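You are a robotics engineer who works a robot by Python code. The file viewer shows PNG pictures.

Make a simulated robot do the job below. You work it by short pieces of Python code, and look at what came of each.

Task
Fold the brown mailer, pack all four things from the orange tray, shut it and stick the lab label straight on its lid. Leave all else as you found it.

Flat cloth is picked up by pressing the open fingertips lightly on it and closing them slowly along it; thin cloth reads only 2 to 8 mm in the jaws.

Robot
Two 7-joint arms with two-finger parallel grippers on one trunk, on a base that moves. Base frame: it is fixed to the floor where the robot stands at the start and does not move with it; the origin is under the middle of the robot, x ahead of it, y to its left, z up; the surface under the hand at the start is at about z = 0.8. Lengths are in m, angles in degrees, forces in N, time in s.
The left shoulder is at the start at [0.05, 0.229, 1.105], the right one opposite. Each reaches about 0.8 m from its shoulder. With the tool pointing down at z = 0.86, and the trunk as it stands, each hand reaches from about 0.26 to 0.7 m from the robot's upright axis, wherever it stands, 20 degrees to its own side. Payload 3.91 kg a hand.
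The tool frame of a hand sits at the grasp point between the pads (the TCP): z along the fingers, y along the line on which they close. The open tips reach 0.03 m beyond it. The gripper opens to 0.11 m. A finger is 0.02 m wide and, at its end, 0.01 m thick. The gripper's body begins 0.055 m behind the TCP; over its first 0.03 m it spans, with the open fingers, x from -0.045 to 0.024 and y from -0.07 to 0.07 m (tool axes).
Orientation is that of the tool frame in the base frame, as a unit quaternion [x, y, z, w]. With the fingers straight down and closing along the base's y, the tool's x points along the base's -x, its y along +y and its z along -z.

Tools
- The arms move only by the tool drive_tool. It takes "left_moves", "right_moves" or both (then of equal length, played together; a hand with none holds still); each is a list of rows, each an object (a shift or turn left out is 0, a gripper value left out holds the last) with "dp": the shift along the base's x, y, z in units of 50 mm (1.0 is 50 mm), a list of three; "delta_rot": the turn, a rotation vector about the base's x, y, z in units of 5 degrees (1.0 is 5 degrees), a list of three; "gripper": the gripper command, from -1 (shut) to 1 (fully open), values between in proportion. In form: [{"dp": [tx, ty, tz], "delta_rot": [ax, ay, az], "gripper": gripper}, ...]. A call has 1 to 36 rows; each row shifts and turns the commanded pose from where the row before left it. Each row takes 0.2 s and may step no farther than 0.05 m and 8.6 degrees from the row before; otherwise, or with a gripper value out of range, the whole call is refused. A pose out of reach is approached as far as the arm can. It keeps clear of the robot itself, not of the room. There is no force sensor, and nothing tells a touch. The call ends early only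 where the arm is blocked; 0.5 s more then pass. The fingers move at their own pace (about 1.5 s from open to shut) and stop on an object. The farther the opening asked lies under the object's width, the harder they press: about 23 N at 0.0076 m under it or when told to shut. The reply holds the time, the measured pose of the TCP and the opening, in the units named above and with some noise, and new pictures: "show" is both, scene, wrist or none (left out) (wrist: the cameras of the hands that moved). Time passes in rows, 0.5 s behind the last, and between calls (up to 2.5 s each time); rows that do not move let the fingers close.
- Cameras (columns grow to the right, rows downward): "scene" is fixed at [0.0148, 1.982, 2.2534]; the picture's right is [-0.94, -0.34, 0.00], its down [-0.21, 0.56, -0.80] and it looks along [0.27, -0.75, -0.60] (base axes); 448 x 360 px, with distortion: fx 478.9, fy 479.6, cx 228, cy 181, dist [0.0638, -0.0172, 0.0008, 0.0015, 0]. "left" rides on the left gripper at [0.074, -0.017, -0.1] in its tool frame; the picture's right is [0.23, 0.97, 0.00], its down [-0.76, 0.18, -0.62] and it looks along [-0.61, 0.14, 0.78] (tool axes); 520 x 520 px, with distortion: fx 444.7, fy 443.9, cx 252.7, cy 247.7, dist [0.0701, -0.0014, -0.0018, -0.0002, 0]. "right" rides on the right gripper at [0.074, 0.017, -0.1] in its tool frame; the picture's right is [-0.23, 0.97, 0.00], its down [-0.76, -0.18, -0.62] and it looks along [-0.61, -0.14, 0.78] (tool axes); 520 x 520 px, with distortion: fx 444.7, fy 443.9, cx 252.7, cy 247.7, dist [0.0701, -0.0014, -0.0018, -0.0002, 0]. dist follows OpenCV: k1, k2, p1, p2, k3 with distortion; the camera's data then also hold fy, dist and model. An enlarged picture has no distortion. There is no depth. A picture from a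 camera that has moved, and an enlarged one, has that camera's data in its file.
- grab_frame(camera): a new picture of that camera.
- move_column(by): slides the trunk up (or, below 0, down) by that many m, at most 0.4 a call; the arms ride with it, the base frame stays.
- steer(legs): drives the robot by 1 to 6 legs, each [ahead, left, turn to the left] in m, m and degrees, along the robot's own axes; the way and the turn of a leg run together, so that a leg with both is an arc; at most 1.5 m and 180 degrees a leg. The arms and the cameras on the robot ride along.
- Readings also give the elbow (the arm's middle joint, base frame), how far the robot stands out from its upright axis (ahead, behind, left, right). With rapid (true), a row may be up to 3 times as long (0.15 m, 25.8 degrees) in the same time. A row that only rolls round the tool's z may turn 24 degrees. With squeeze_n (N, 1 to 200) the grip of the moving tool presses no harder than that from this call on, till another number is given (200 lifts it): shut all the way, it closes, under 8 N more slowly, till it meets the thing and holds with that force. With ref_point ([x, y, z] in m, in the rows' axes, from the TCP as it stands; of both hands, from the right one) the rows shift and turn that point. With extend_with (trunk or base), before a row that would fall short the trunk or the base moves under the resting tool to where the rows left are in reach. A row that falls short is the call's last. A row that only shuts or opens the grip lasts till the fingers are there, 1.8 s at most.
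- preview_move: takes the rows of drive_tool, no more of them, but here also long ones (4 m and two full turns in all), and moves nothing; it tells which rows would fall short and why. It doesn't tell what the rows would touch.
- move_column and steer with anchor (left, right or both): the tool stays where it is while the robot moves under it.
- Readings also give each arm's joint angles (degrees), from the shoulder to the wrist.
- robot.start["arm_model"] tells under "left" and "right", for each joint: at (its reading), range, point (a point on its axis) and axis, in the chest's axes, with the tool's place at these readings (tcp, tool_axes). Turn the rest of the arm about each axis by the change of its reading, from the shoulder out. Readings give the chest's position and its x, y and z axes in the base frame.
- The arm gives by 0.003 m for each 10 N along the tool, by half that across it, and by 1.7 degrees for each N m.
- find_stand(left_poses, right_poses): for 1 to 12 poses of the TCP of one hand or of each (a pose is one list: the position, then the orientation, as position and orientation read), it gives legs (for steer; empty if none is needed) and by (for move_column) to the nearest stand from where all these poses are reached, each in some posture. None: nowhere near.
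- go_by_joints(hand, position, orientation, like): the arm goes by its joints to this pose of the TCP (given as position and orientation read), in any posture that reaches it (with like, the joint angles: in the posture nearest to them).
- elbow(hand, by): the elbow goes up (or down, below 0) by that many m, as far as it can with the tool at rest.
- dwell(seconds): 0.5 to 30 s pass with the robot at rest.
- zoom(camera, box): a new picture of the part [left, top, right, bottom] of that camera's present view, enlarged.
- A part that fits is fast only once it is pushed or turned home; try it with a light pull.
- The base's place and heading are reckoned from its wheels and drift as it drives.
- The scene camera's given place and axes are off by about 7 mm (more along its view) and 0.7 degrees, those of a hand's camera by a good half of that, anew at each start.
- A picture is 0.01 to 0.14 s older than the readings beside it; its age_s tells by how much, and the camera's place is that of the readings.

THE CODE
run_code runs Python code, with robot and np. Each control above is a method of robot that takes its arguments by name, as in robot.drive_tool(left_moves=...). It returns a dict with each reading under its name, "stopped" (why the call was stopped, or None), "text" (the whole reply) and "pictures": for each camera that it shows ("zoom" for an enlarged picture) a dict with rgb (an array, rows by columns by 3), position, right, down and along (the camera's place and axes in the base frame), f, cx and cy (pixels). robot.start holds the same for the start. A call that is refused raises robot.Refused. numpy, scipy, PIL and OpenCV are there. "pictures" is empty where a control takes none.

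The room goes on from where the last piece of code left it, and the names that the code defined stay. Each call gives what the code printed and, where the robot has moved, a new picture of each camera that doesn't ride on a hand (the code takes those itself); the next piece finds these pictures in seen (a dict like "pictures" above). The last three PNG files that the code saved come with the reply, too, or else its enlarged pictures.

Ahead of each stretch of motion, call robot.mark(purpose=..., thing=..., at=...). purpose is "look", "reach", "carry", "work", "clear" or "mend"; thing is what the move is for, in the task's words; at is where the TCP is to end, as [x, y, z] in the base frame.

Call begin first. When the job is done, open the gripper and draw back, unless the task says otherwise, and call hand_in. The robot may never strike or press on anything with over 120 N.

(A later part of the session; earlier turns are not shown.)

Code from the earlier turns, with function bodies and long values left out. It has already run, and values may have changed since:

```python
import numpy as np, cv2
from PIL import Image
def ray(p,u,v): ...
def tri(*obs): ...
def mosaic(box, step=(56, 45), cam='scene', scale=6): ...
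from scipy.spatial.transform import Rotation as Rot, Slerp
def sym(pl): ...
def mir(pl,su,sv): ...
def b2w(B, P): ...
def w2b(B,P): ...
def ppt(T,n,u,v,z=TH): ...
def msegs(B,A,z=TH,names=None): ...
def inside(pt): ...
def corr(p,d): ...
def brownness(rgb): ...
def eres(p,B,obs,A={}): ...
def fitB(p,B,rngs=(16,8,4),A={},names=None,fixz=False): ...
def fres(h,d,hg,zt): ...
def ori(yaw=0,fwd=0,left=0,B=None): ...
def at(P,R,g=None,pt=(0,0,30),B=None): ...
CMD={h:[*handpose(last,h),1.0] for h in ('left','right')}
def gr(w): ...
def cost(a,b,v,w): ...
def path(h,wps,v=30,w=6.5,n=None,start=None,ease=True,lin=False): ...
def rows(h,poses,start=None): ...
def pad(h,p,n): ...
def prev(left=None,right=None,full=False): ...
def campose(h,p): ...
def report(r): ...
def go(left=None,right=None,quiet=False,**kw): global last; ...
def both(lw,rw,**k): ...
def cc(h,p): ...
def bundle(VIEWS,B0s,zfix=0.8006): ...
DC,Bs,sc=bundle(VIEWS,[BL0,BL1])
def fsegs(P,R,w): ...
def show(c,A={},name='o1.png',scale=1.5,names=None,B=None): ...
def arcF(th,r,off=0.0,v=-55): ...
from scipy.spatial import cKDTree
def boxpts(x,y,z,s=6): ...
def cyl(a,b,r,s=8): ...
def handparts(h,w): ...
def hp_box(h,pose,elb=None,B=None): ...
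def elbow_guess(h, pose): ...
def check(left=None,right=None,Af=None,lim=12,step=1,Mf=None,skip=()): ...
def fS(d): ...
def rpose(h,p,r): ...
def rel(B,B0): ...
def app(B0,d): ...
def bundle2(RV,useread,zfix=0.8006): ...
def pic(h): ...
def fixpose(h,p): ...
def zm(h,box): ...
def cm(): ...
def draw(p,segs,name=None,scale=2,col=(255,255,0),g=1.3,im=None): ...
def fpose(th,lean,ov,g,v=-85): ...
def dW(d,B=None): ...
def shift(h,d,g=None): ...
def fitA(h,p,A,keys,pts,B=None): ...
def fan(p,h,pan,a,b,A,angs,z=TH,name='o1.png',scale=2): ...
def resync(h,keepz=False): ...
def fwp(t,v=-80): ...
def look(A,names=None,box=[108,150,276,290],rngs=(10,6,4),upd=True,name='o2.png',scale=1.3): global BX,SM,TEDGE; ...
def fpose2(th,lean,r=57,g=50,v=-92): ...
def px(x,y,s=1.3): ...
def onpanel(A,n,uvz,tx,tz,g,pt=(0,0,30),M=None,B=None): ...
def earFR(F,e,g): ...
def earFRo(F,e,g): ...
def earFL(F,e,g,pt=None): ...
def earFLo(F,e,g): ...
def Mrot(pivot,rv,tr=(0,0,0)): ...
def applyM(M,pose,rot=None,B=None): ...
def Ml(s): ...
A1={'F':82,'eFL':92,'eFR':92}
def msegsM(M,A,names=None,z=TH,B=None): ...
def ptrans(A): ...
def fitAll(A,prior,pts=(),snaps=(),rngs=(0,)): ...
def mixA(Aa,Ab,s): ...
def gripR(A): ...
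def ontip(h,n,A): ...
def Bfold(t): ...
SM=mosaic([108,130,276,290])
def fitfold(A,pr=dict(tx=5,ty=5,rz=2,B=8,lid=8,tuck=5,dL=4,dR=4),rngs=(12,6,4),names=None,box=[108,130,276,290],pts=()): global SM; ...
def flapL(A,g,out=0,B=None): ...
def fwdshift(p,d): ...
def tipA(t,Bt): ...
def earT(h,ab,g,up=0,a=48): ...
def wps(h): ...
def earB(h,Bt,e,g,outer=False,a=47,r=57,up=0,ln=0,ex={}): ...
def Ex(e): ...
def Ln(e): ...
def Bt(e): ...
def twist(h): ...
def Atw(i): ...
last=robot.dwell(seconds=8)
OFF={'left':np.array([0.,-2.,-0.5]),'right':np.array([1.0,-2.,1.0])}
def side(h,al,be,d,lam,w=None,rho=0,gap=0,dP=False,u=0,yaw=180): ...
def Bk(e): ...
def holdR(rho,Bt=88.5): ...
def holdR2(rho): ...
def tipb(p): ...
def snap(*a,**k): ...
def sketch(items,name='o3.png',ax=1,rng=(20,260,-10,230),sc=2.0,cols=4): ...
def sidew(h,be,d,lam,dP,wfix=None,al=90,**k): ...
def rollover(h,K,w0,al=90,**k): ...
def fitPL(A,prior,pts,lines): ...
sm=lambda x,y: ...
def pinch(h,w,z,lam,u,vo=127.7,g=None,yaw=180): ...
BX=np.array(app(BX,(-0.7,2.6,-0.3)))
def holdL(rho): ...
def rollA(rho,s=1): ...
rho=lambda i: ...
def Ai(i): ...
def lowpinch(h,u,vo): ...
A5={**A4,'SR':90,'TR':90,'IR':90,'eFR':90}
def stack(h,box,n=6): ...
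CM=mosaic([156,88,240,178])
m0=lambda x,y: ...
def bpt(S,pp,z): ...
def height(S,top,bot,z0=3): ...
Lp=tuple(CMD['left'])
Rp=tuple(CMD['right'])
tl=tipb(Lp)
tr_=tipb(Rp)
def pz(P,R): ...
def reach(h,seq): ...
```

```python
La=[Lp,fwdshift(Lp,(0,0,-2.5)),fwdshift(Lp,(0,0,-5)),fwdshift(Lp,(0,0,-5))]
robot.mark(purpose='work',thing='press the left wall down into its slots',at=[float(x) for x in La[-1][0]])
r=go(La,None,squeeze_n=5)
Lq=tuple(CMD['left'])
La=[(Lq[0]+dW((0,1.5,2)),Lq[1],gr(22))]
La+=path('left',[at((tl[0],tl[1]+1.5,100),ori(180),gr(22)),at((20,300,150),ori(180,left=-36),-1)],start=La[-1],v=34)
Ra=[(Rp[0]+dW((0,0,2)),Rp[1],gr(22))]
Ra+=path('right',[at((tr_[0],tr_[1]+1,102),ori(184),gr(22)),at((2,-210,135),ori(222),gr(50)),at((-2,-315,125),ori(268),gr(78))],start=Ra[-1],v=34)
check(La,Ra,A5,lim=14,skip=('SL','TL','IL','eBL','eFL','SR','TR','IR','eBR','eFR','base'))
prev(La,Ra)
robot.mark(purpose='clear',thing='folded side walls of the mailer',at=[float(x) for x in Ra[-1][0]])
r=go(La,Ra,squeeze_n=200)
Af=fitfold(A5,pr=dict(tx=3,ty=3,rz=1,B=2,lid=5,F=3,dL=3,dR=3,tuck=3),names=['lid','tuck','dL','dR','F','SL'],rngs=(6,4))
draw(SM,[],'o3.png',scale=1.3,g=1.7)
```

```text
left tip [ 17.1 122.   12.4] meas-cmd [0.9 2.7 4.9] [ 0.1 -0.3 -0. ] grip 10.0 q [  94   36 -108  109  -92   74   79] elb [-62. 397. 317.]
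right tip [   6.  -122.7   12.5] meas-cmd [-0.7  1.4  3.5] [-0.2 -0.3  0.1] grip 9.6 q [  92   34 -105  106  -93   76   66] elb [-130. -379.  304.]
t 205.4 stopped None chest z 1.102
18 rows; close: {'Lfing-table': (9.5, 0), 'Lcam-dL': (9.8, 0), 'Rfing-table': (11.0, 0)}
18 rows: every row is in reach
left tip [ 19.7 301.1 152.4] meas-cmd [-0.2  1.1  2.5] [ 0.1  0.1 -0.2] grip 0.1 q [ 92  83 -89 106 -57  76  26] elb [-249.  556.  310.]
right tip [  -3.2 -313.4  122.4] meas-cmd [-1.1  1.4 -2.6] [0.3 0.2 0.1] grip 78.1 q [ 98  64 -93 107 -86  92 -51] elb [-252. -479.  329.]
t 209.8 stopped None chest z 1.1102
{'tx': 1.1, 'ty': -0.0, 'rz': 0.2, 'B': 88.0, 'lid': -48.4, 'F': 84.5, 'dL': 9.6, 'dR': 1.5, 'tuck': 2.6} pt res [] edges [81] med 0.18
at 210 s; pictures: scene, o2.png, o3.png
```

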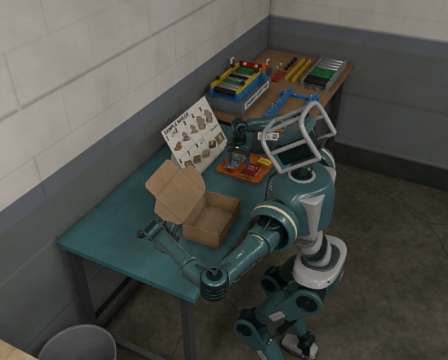

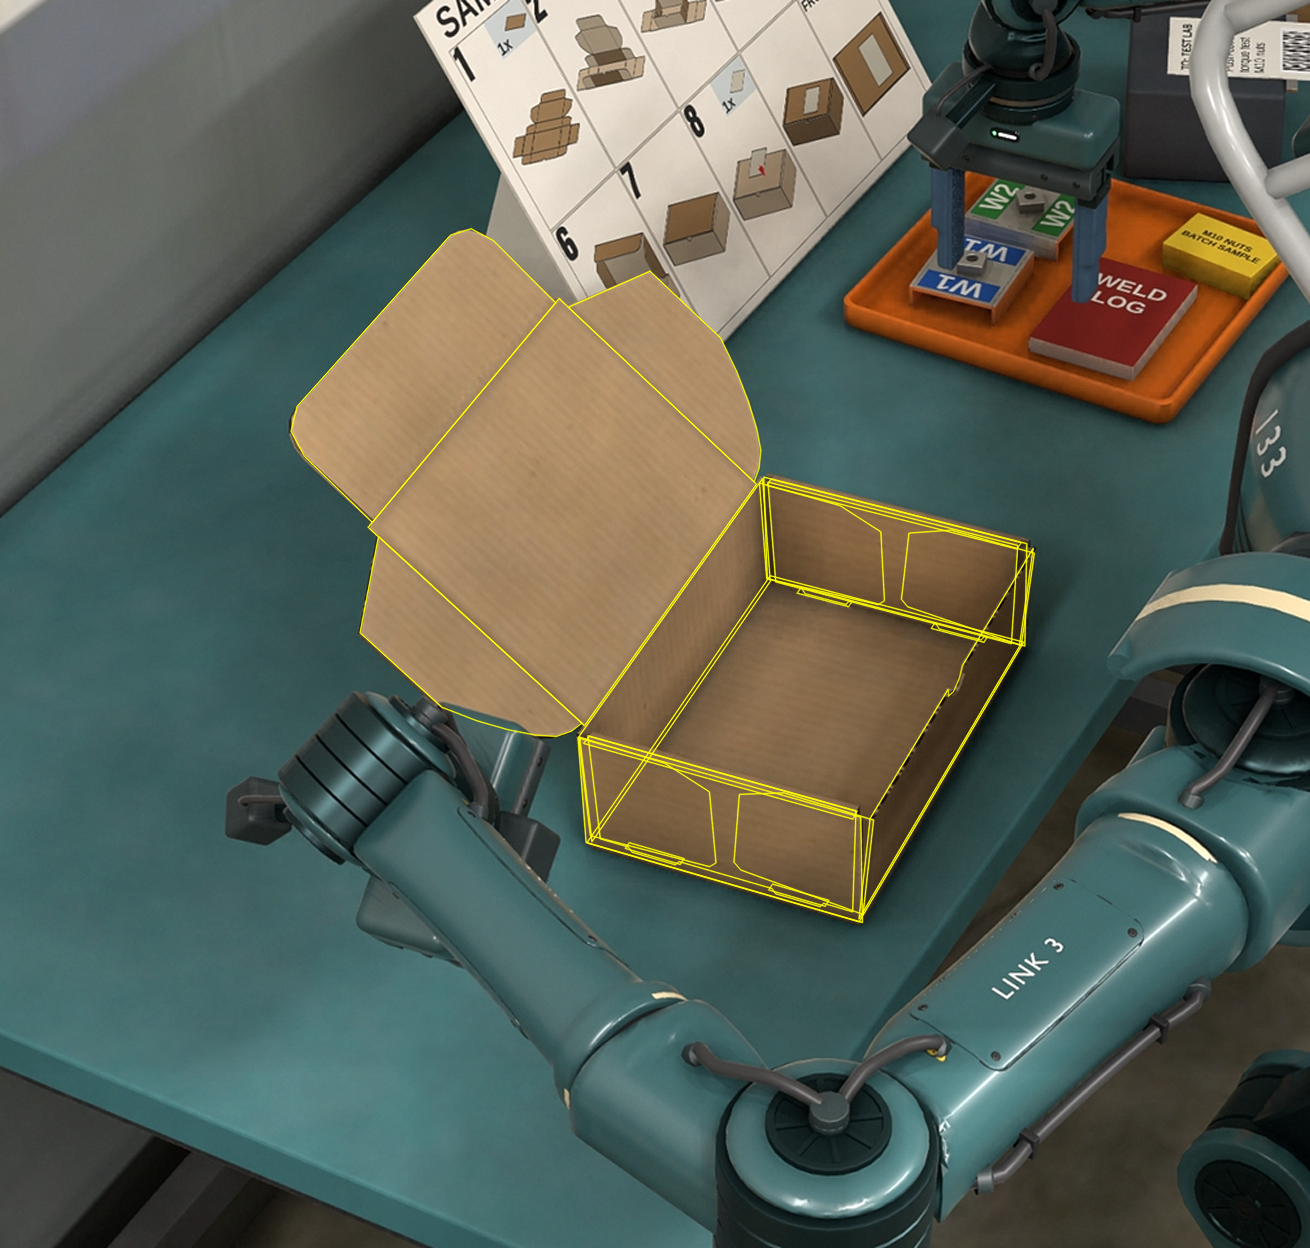

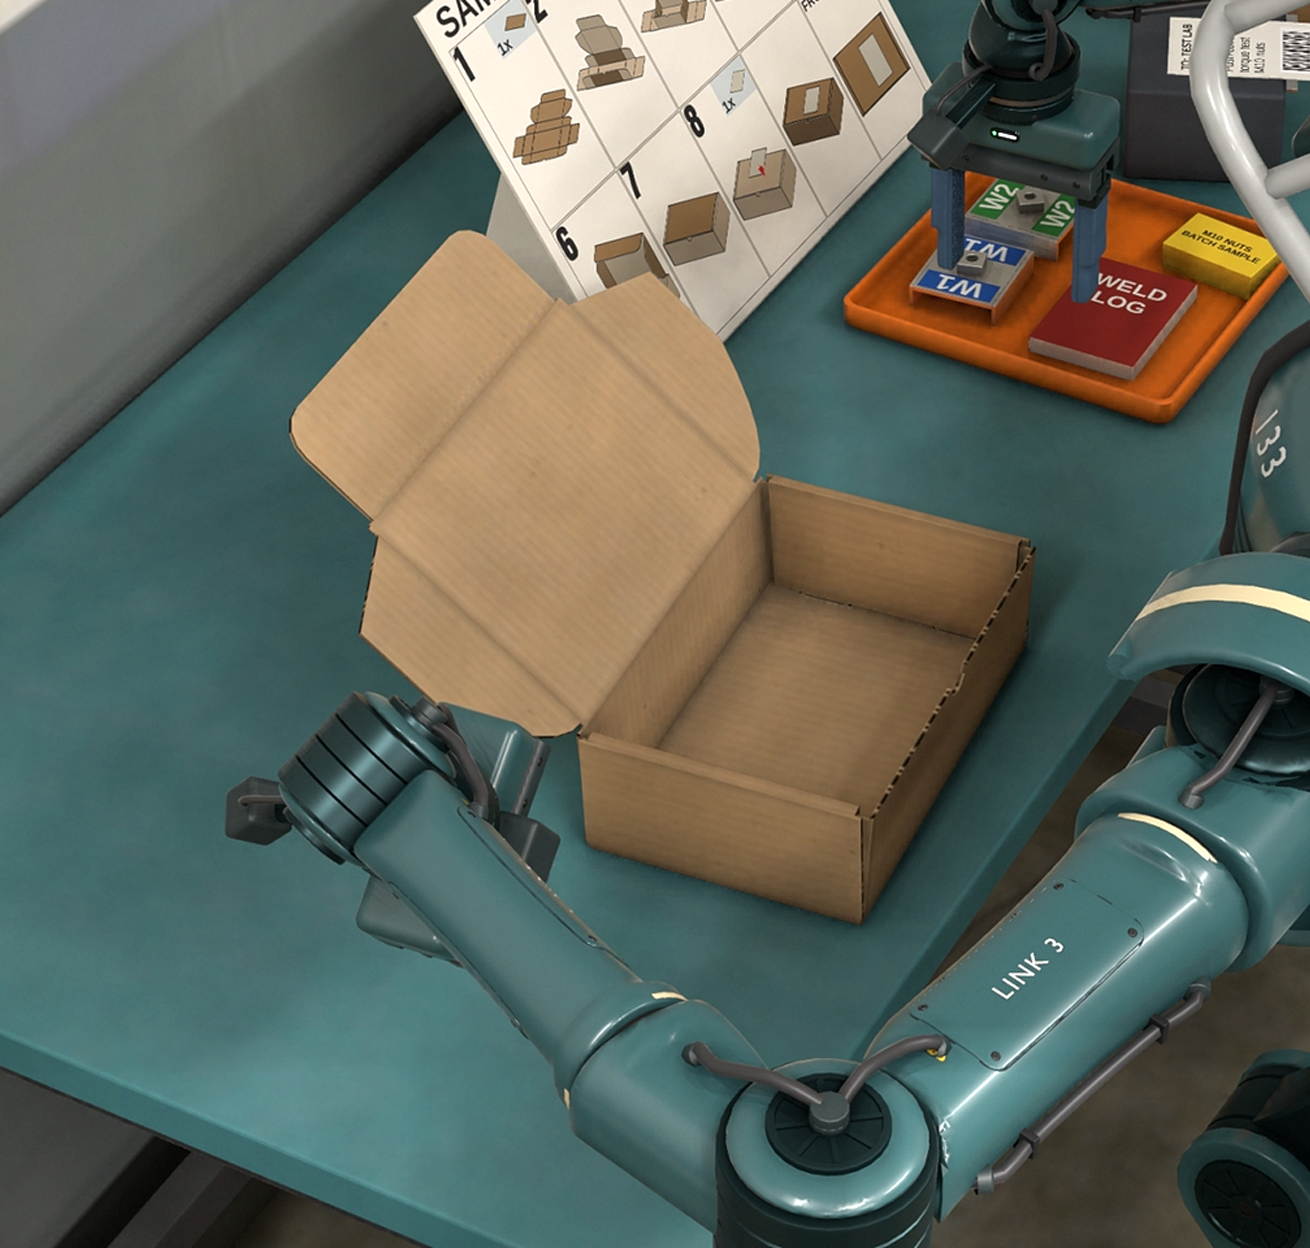

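```python
zl=stack('scene',[178,218,226,256]); zr=stack('scene',[203,186,247,221])
def wallsegs(A):
    T=ptrans(A); sg=[]
    for s,n in ((1,'L'),(-1,'R')):
        for nn,v in (('S',203.96),('T',203.96),('T',210.41),('I',210.41)):
            sg.append((b2w(BX,ppt(T,nn+n,-79,s*v,0)),b2w(BX,ppt(T,nn+n,79,s*v,0))))
    return sg
Image.fromarray(np.vstack([np.hstack([draw(z,[],scale=1.7,g=1.8),draw(cc('scene',z),wallsegs(Af),scale=1.7,g=1.8)]) for z in (zl,zr)])).save('o1.png')
cpre=cm(); SMpre=SM; Afpre=dict(Af)
show(cpre,Af,'o2.png',scale=1.4)
SLab=mosaic([240,118,300,168]); 
```

```text
at 210 s; pictures: o1.png, o2.png
```

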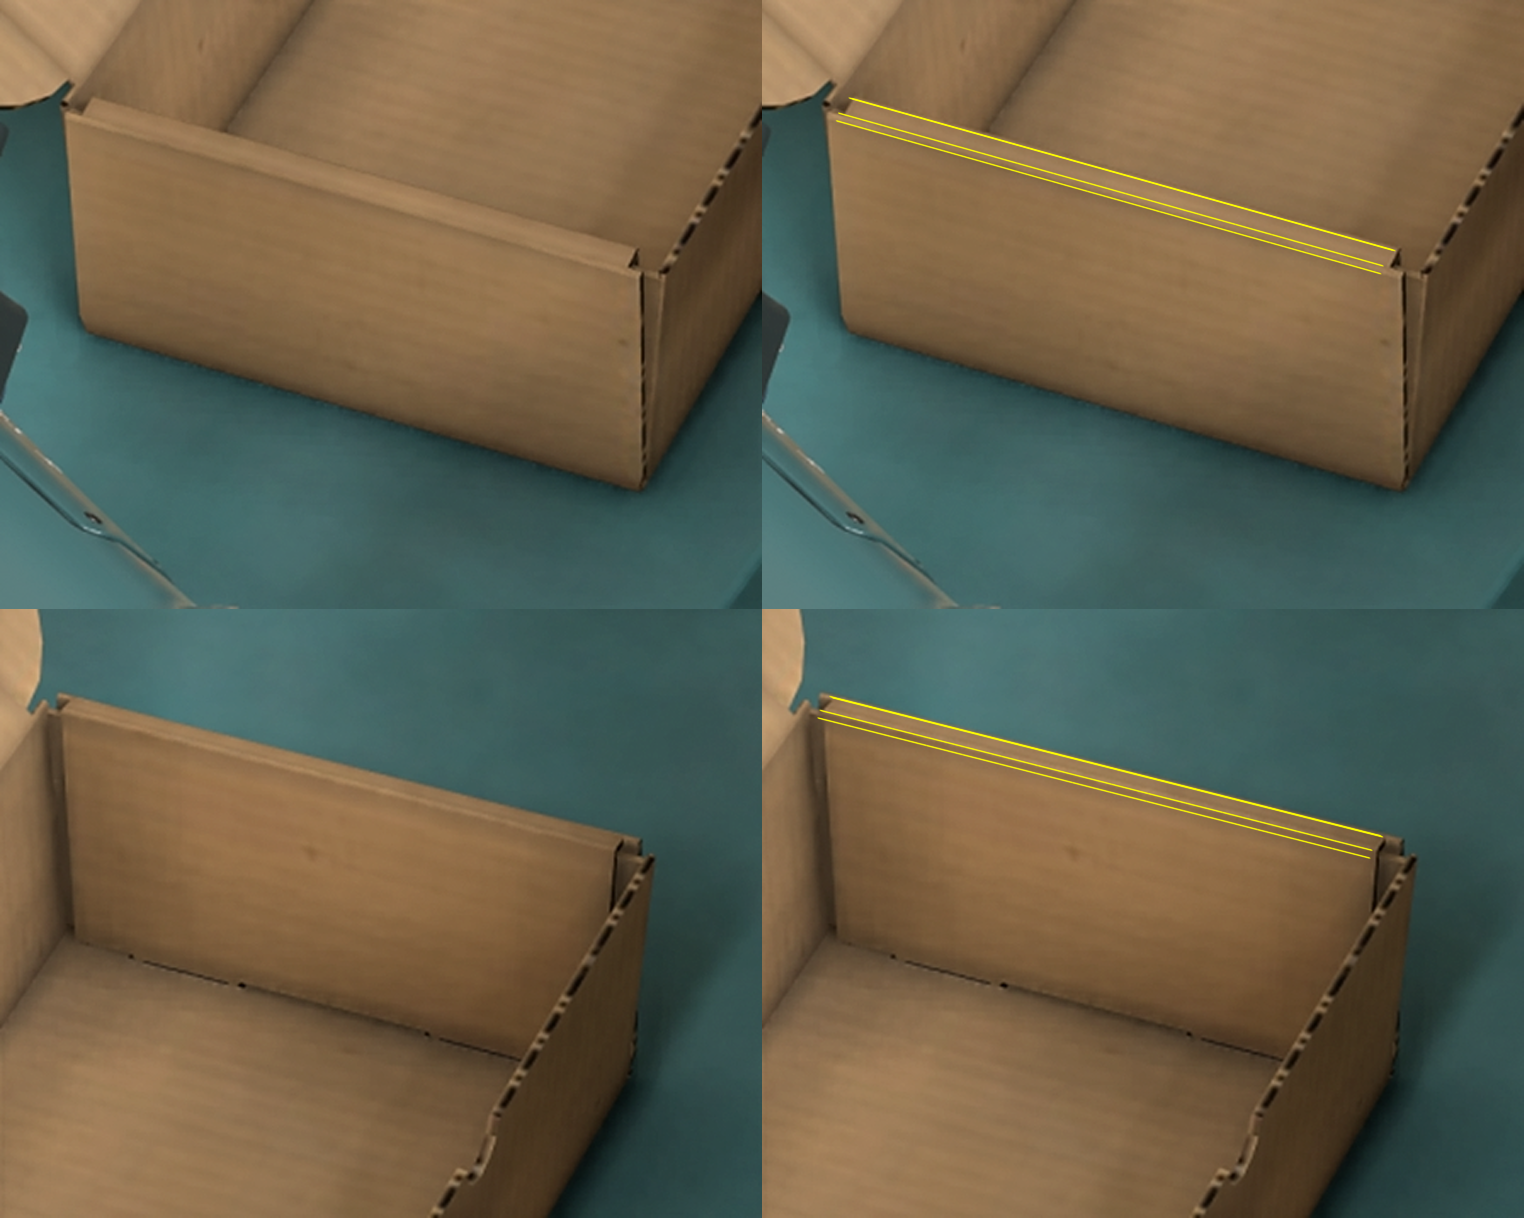

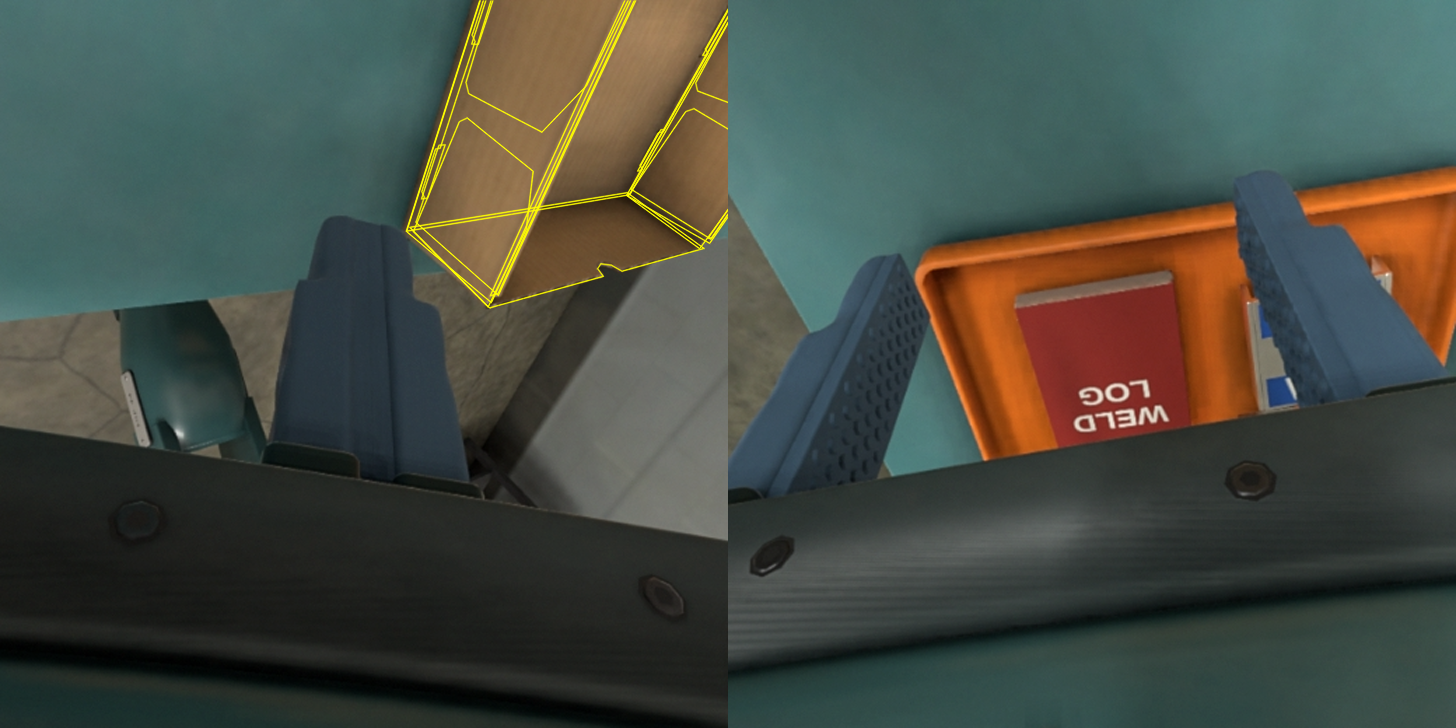

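```python
def steer(legs,**k):
    global last
    b0=last['robot x, y, heading']; r=robot.steer(legs=legs,**k); b1=r['robot x, y, heading']; last=r
    Rz=Rot.from_euler('z',b1[2]-b0[2],degrees=True)
    for h in CMD:
        p=CMD[h][0]; CMD[h]=[Rz.apply(p-[b0[0],b0[1],0])+[b1[0],b1[1],0],Rz*CMD[h][1],CMD[h][2]]
    print(b0,b1); report(r); return r
robot.mark(purpose='reach',thing='things in the orange tray',at=[float(x) for x in CMD['right'][0]+dW((50,-70,0))])
r=steer([[0.057,-0.065,0]])
c=cm(); show(c,Afpre,'o1.png',scale=1.4)
```

```text
[0.2052, 0.5274, -8.5] [0.2532, 0.4552, -8.5]
left tip [ 73.4 233.4 151.9] meas-cmd [1.9 3.1 2. ] [ 0.1  0.  -0.3] grip 0.1 q [ 92  83 -89 106 -57  76  26] elb [-201.  490.  314.]
right tip [  49.8 -380.   124.6] meas-cmd [ 0.3  4.5 -0.4] [ 0.4  0.2 -0. ] grip 78.1 q [ 98  64 -93 107 -85  92 -51] elb [-202. -549.  330.]
t 211.3 stopped None chest z 1.1099
at 211 s; pictures: scene, o1.png
```

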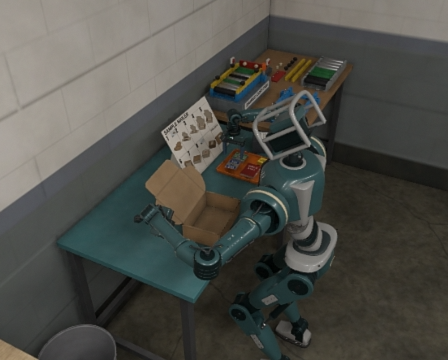

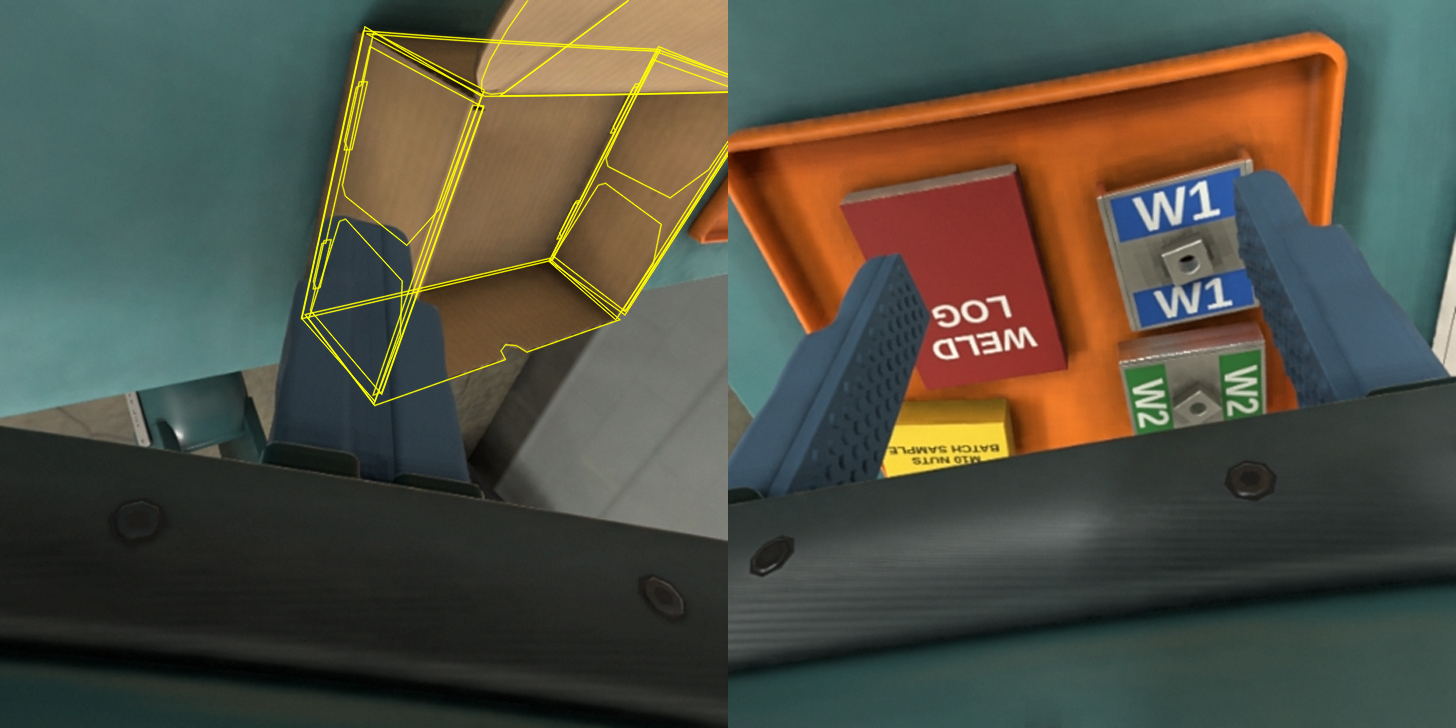

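```python
zA=zm('right',[250,100,400,320]); zB=zm('right',[60,100,280,350])
SN=mosaic([208,142,280,187])
print(zA['rgb'].shape,zB['rgb'].shape,SN['rgb'].shape)
Image.fromarray(np.hstack([draw(zA,[],scale=1.5,g=1.2),draw(zB,[],scale=1.5,g=1.2)])).save('o1.png')
draw(SN,[],'o2.png',scale=3.5,g=1.5)
print(DC)
```

```text
(520, 520, 3) (520, 520, 3) (270, 432, 3)
{'left': array([-0.503 , -3.4001,  1.2481, -0.0086, -0.2118, -0.4516]), 'right': array([ 1.2554,  0.9204, -4.7221,  0.2057,  0.2244,  0.369 ]), 'scene': array([  5.8737, -14.8423,  19.3186,  -0.0803,   0.6326,   0.4446])}
at 211 s; pictures: o1.png, o2.png
```

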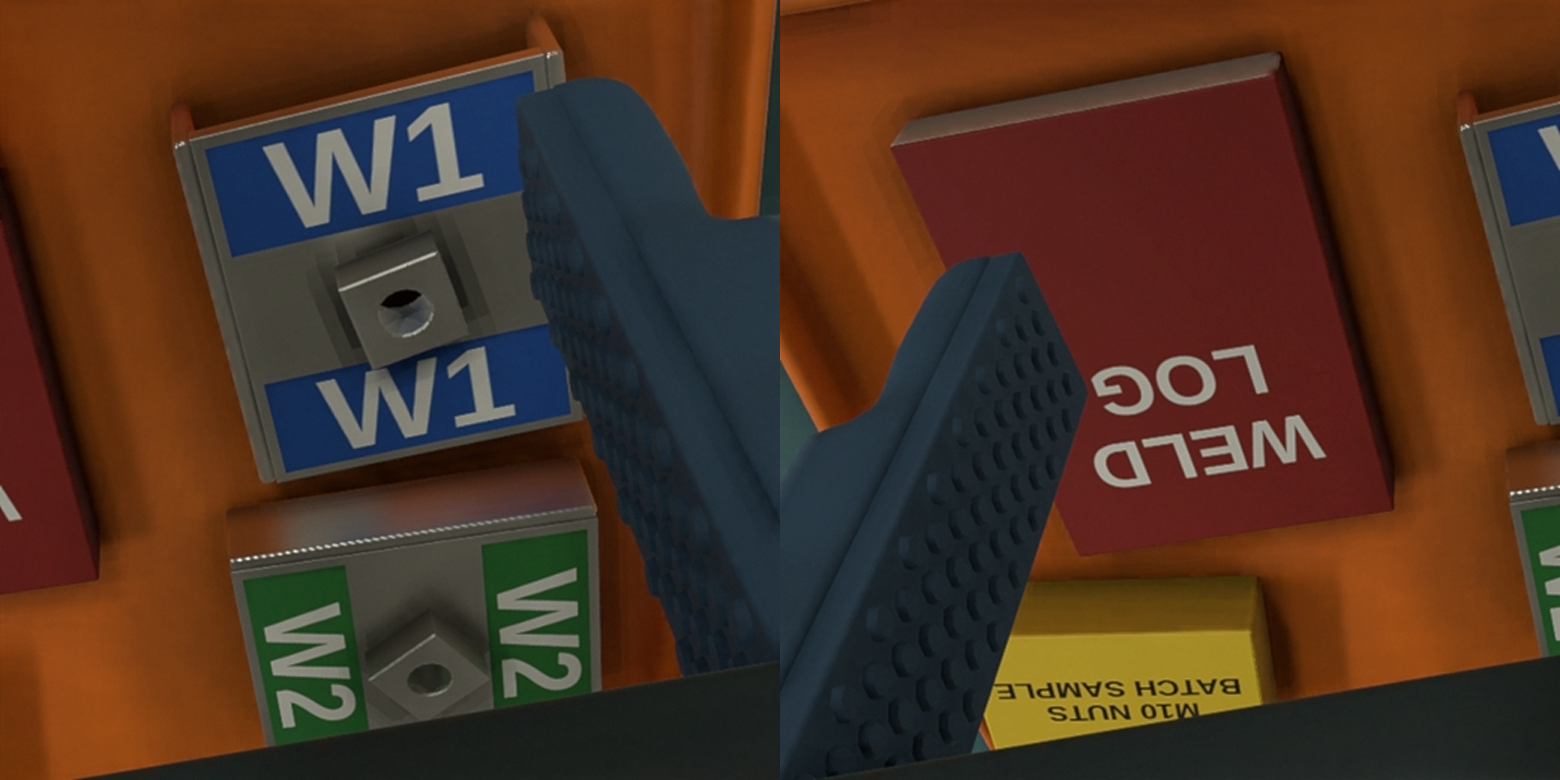

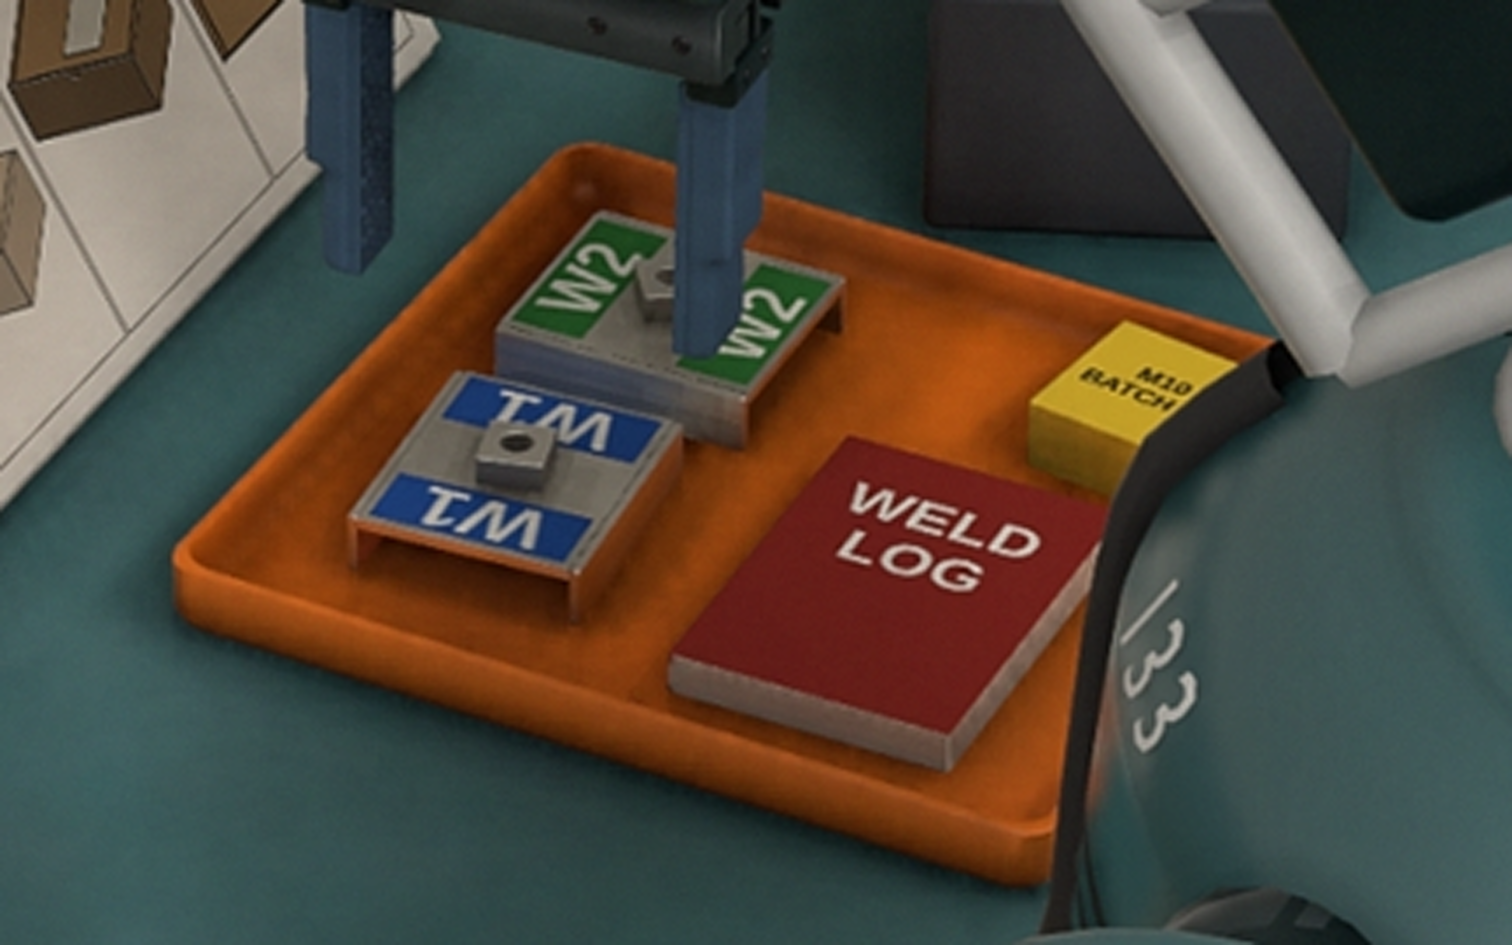

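```python
qA,qB,qS=cc('right',zA),cc('right',zB),cc('scene',SN)
a_=lambda x,y:px(x,y,1.5); b_=lambda x,y:px(x-780,y,1.5); s_=lambda x,y:px(x,y,3.5)
prs={'W1 near-left':((qA,a_(175,146)),s_(574,573)),'W1 far-left':((qA,a_(561,53)),s_(350,516)),'W1 near-right':((qA,a_(262,482)),s_(682,422)),'W1 foot':((qA,a_(175,104)),s_(574,621)),
'W2 near-left':((qA,a_(230,563)),s_(746,396)),'W2 far-left':((qA,a_(596,509)),s_(497,330)),'W2 foot':((qA,a_(229,510)),s_(744,450)),
'book near-left':((qB,b_(891,147)),s_(949,735)),'book far-left':((qB,b_(1283,68)),s_(669,657)),'book far-right':((qB,b_(1392,510)),s_(849,436)),'book foot':((qB,b_(907,121)),s_(948,771)),
'nuts far-left':((qB,b_(1252,630)),s_(1029,402)),'nuts foot':((qB,b_(1258,577)),s_(1031,462))}
for k,((q,p),s) in prs.items():
    X,e=tri((q,*p),(qS,*s)); print(k,w2b(BX,X).round(1),e)
print()
def corners(q,ps,z): return np.array([bpt(q,p,z) for p in ps])
for k,q,ps,z in (('W1',qA,[a_(175,146),a_(561,53),a_(262,482)],18),('W2',qA,[a_(230,563),a_(596,509)],18),('book',qB,[b_(891,147),b_(1283,68),b_(1392,510),b_(1081,555)],13),('nuts',qB,[b_(1252,630),b_(1012,637)],20)):
    print(k,corners(q,ps,z).round(1).tolist())
```

```text
W1 near-left [  50.7 -412.4   23.1] [0.0007, 0.0007]
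W1 far-left [ 111.2 -414.    22.6] [0.0001, 0.0001]
W1 near-right [  49.2 -480.8   24.2] [0.0002, 0.0002]
W1 foot [  50.8 -412.     8.6] [0.0003, 0.0003]
W2 near-left [  38.9 -498.8   23.3] [0.0002, 0.0002]
W2 far-left [ 108.8 -506.3   20.7] [0.0004, 0.0004]
W2 foot [  39.4 -499.3    6.3] [0.0001, 0.0001]
book near-left [ -54.  -390.6   17.7] [0.0001, 0.0001]
book far-left [  20.8 -396.5   16. ] [0.0005, 0.0005]
book far-right [  11.7 -500.3   17.5] [0.0004, 0.0004]
book foot [ -54.1 -390.4    7. ] [0.0001, 0.0001]
nuts far-left [ -28.4 -520.7   25.3] [0.0004, 0.0004]
nuts foot [ -29.2 -521.7    6.3] [0.0001, 0.0001]

W1 [[49.6, -415.2, 18.0], [111.9, -416.1, 18.0], [48.5, -485.6, 18.0]]
W2 [[38.1, -503.3, 18.0], [108.9, -508.9, 18.0]]
book [[-56.5, -392.3, 13.0], [20.6, -397.2, 13.0], [10.3, -504.4, 13.0], [-64.5, -498.2, 13.0]]
nuts [[-30.9, -526.1, 20.0], [-87.6, -512.9, 20.0]]
at 211 s; pictures: none, as the robot has not moved
```

```python
OFF['right']=np.array([0,-3,1.0])
def G(P,yaw,w,fwd=0,left=0,h='right'): return at(np.array(P,float)+OFF[h],ori(yaw,fwd,left),-1 if w is None else gr(w))
W1p=(80.2,-447.4)
Rr=path('right',[G((77,-440,58),268.6,73),G((*W1p,10.5),268.6,73)],v=[30,22])
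Rr+=[(Rr[-1][0],Rr[-1][1],-1)]
prev(None,Rr)
robot.mark(purpose='reach',thing='weld sample W1',at=[float(x) for x in Rr[-1][0]])
r=go(None,Rr,squeeze_n=200)
draw(pic('right'),[],'o1.png',scale=1.4)
```

```text
8 rows: every row is in reach
left tip [ 73.5 233.4 151.9] meas-cmd [2. 3. 2.] [ 0.1  0.  -0.3] grip 0.1 q [ 92  83 -89 106 -57  76  26] elb [-201.  490.  314.]
right tip [  79.1 -445.7   11.7] meas-cmd [-1.2  4.5  0.2] [ 0.4 -0.1  0. ] grip 61.8 q [ 85  63 -97  92 -93  78 -65] elb [-197. -545.  295.]
t 213.9 stopped None chest z 1.11
at 214 s; pictures: scene, o1.png
```

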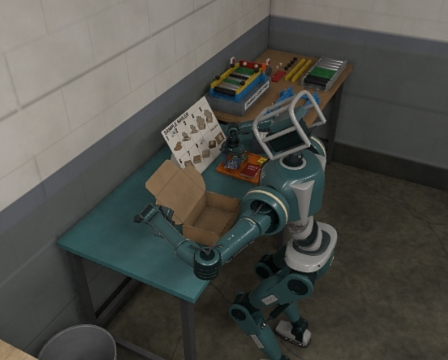

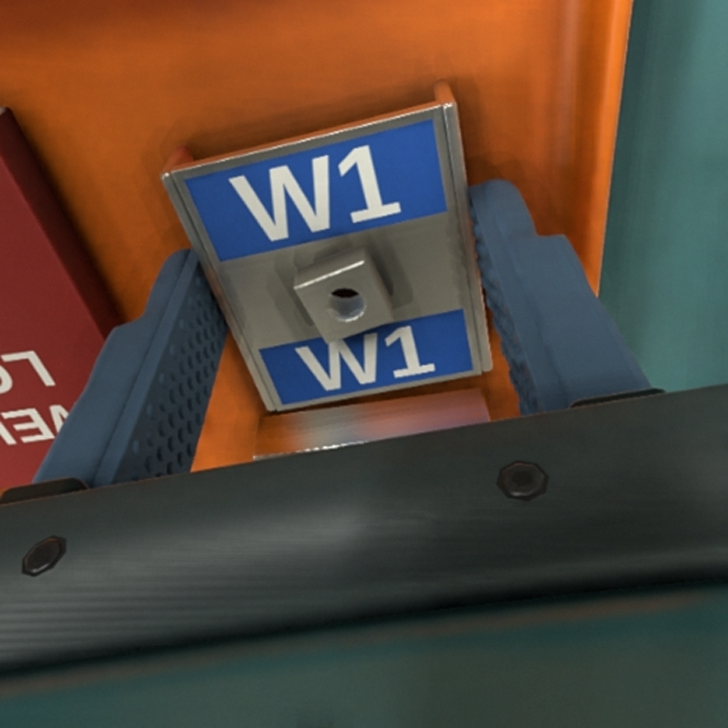

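```python
p2=cc('right',pic('right')); e_=lambda x,y:px(x,y,1.4)
for k,a,b in (('nl',a_(175,146),e_(163,176)),('fl',a_(561,53),e_(456,102)),('nr',a_(262,482),e_(270,413)),('foot',a_(175,104),e_(177,149)),('foot2',a_(541,15),e_(447,85))):
    X,e=tri((qA,*a),(p2,*b)); print(k,w2b(BX,X).round(1),e)
for z in (18,20,22):
    Q=corners(p2,[e_(163,176),e_(456,102),e_(492,371),e_(270,413)],z); print(z,Q.mean(0).round(1),np.linalg.norm(np.roll(Q,-1,0)-Q,axis=1).round(1))
print('W2 flange',corners(p2,[e_(256,456),e_(487,423)],19).round(1))
```

```text
nl [  50.1 -412.7   23.2] [0.0002, 0.0002]
fl [ 110.  -411.3   28.9] [0.0001, 0.0001]
nr [  49.1 -480.9   24.2] [0.0001, 0.0001]
foot [  50.6 -411.8    9.9] [0.0002, 0.0002]
foot2 [ 110.9 -414.7    5.9] [0.0006, 0.0006]
18 [  78.7 -450.7   18. ] [62.7 72.1 63.  72.2]
20 [  79.  -449.4   20. ] [61.7 70.9 62.  71. ]
22 [  79.4 -448.2   22. ] [60.7 69.8 61.  69.9]
W2 flange [[  36.9 -501.3   19. ]
 [ 105.6 -505.4   19. ]]
at 214 s; pictures: none, as the robot has not moved
```

```python
A5.update({'B':87,'lid':-47.3,'F':84.5,'dL':9.6,'dR':1.5,'tuck':2.6})
pl=pic('left'); zl=zm('left',[200,0,520,320])
Al=fitAll({**A1,**A5},dict(tx=3,ty=3,rz=0.6,F=1),[],[('left',zl,['SL','F','dL','TR'])],rngs=(8,5,4))
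Image.fromarray(np.hstack([draw(cc('left',zl),msegs(BX,A),scale=1.5) for A in (A5,Al)])).save('o1.png')
OFF['right']=np.array([0.5,-4.4,-0.5])
cur=tipb(CMD['right'])-OFF['right']
Rr=path('right',[G(cur+[-2,6,45],266,None),G((40,-320,118),240,None),G((-22,-110,125),190,None),G((-29.3,-58,92),180,None),G((-29.3,-58,9),180,None)],v=[25,40,40,30,24])
check(None,Rr,A5,lim=15); prev(None,Rr)
print([tipb(p).round().tolist() for p in Rr])
```

```text
{'tx': 0.8, 'ty': 3.9, 'rz': 0.0, 'F': 84.4} pt res [] edges [10] med 0.36
21 rows; close: {'Rfing-table': (8.5, 20), 'Rfing-base': (5.5, 20), 'Rbody-eFR': (13.6, 20), 'Rbody-SR': (12.1, 20), 'Rbody-TR': (12.1, 20), 'Rbody-IR': (12.1, 20)}
21 rows: every row is in reach
[[80.0, -450.0, 25.0], [79.0, -446.0, 48.0], [76.0, -438.0, 68.0], [68.0, -413.0, 87.0], [57.0, -379.0, 103.0], [46.0, -343.0, 115.0], [37.0, -314.0, 118.0], [29.0, -287.0, 120.0], [20.0, -260.0, 121.0], [11.0, -234.0, 122.0], [2.0, -208.0, 123.0], [-5.0, -182.0, 124.0], [-12.0, -157.0, 124.0], [-18.0, -132.0, 124.0], [-23.0, -106.0, 123.0], [-27.0, -75.0, 109.0], [-29.0, -62.0, 89.0], [-29.0, -62.0, 69.0], [-29.0, -62.0, 47.0], [-29.0, -62.0, 22.0], [-29.0, -62.0, 8.0]]
at 214 s; pictures: scene, o1.png
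```

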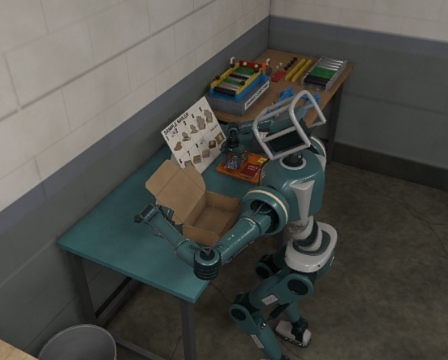

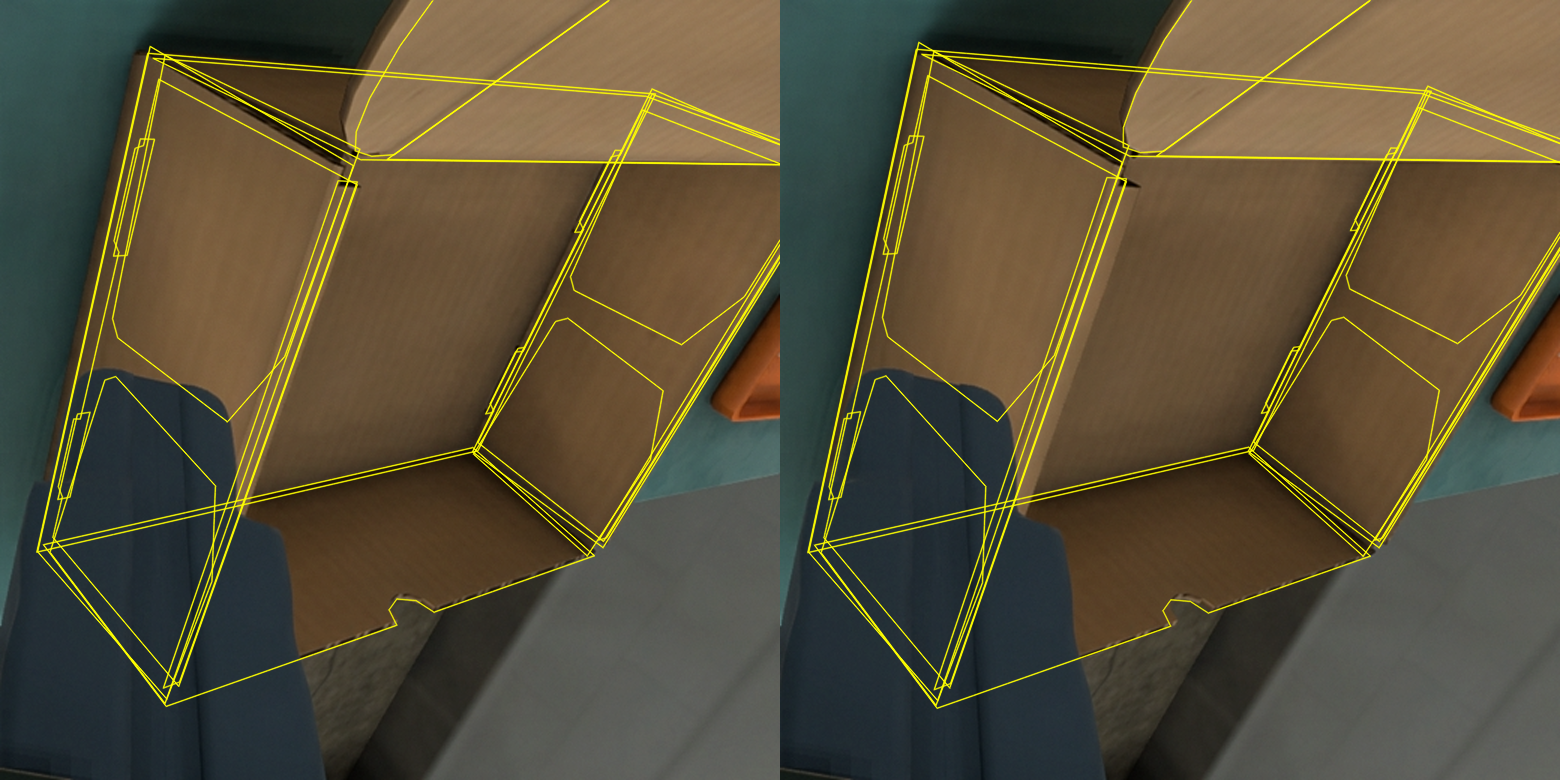

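```python
qC=cc('scene',CM); c_=lambda x,y:px(x,y,2.4)
br=bpt(qC,c_(1050,803),2); bl=bpt(qC,c_(660,1222),2); e=(bl-br)/np.linalg.norm(bl-br)
o,d=ray(qC,*c_(697,118)); ob=w2b(BX,o); db=w2b(BX,o+d)-ob; t=((br-ob)@e)/(db@e); trc=ob+t*db
o,d=ray(qC,*c_(72,635)); ob=w2b(BX,o); db=w2b(BX,o+d)-ob; tlc=ob+db*(trc[2]-ob[2])/db[2]
blc=br+(tlc-trc); print('card',br.round(),blc.round(),trc.round(),tlc.round())
CARD=np.array([br+(blc-br)*a+(trc-br)*b for a in np.linspace(0,1,50) for b in np.linspace(0,1,40)]); CARDW=np.array([b2w(BX,p) for p in CARD])
def cardclear(h,Pp):
    Tc=cKDTree(np.array([w2b(BX,p) for p in CARDW])); return min(Tc.query(np.vstack(list(hp_box(h,p,elbow_guess(h,p)).values())))[0].min() for p in Pp)
robot.mark(purpose='carry',thing='weld sample W1',at=[float(x) for x in Rr[-1][0]])
r=go(None,Rr+[(Rr[-1][0],Rr[-1][1],gr(72))])
pa=pic('right')
W2p=(71,-533)
Rr=path('right',[G((-29,-58,100),180,72),G((-5,-170,128),179,74),G((50,-440,115),176,76,fwd=6),G((66,-528,75),175.5,76,fwd=8)],v=[32,42,44,36])
print('card',cardclear('right',Rr+[G((*W2p,10),175.5,76,fwd=8)])); check(None,Rr,A5,lim=10); prev(None,Rr+[G((*W2p,10),175.5,76,fwd=8)])
draw(cc('right',pa),msegs(BX,A5,names=['base','F','IR']),'o1.png',scale=1.4)
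```

```text
card [ 185. -655.    2.] [ 223. -236.    2.] [ 333. -667.  263.] [ 371. -248.  263.]
left tip [ 73.6 233.4 151.9] meas-cmd [2. 3. 2.] [ 0.1 -0.  -0.2] grip 0.1 q [ 92  83 -89 106 -57  76  26] elb [-201.  490.  314.]
right tip [-26.8 -59.7   7.9] meas-cmd [ 1.8  2.6 -0.6] [ 0.1 -0.2 -0.1] grip 72.5 q [  88   14 -104  113  -97   77   94] elb [ -29. -353.  297.]
t 218.6 stopped None chest z 1.1098
card 103.48986746757004
17 rows; close: {'Rfing-eFR': (7.4, 0), 'Rfing-TR': (4.2, 0), 'Rfing-IR': (4.2, 0)}
18 rows: every row is in reach
at 219 s; pictures: scene, o1.png
```

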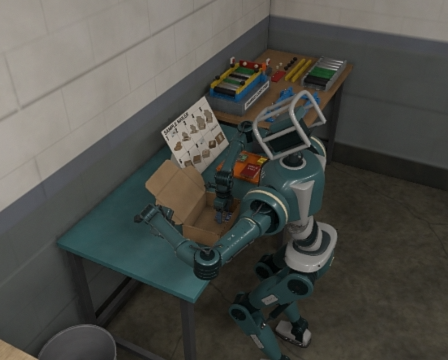

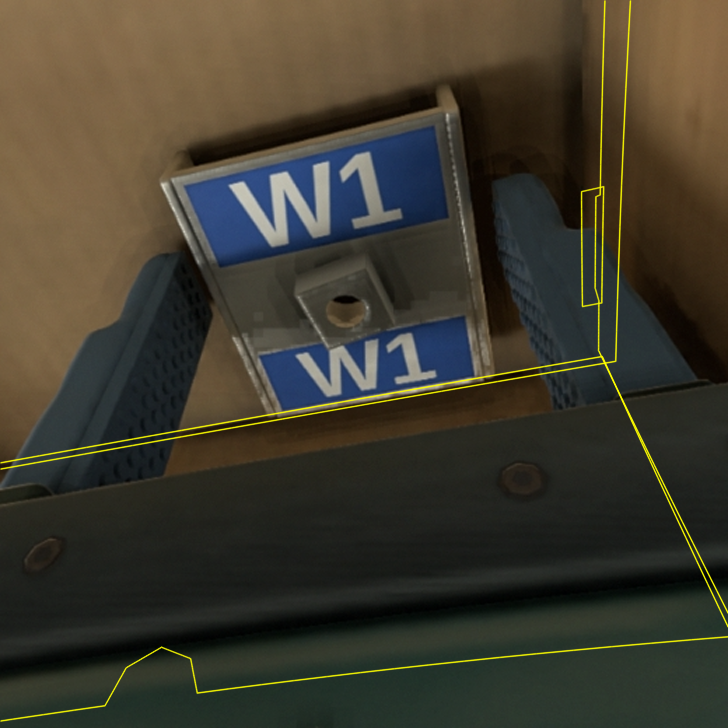

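```python
Rr=path('right',[G((-29,-57,100),180,72.5),G((-5,-170,128),179,72.5),G((50,-440,115),176,76,fwd=6),G((66,-528,72),175.5,76,fwd=8)],v=[32,42,44,36])
Rr=[(p[0],p[1],gr(72) if i<10 else gr(77)) for i,p in enumerate(Rr)]
robot.mark(purpose='reach',thing='weld sample W2',at=[float(x) for x in G((*W2p,10),175.5,76,fwd=8)[0]])
r=go(None,Rr)
pb=pic('right'); draw(pb,[],'o1.png',scale=2)
```

```text
left tip [ 73.6 233.5 152. ] meas-cmd [2.  3.1 2.1] [ 0.1 -0.  -0.2] grip 0.1 q [ 92  83 -89 106 -57  76  25] elb [-200.  492.  316.]
right tip [  63.5 -528.6   70.7] meas-cmd [-3.1  3.7 -0.8] [ 0.1 -0.1 -0.1] grip 76.6 q [ 90  76 -95  94 -92  78  16] elb [-262. -567.  310.]
t 222.5 stopped None chest z 1.1129
at 223 s; pictures: scene, o1.png
```

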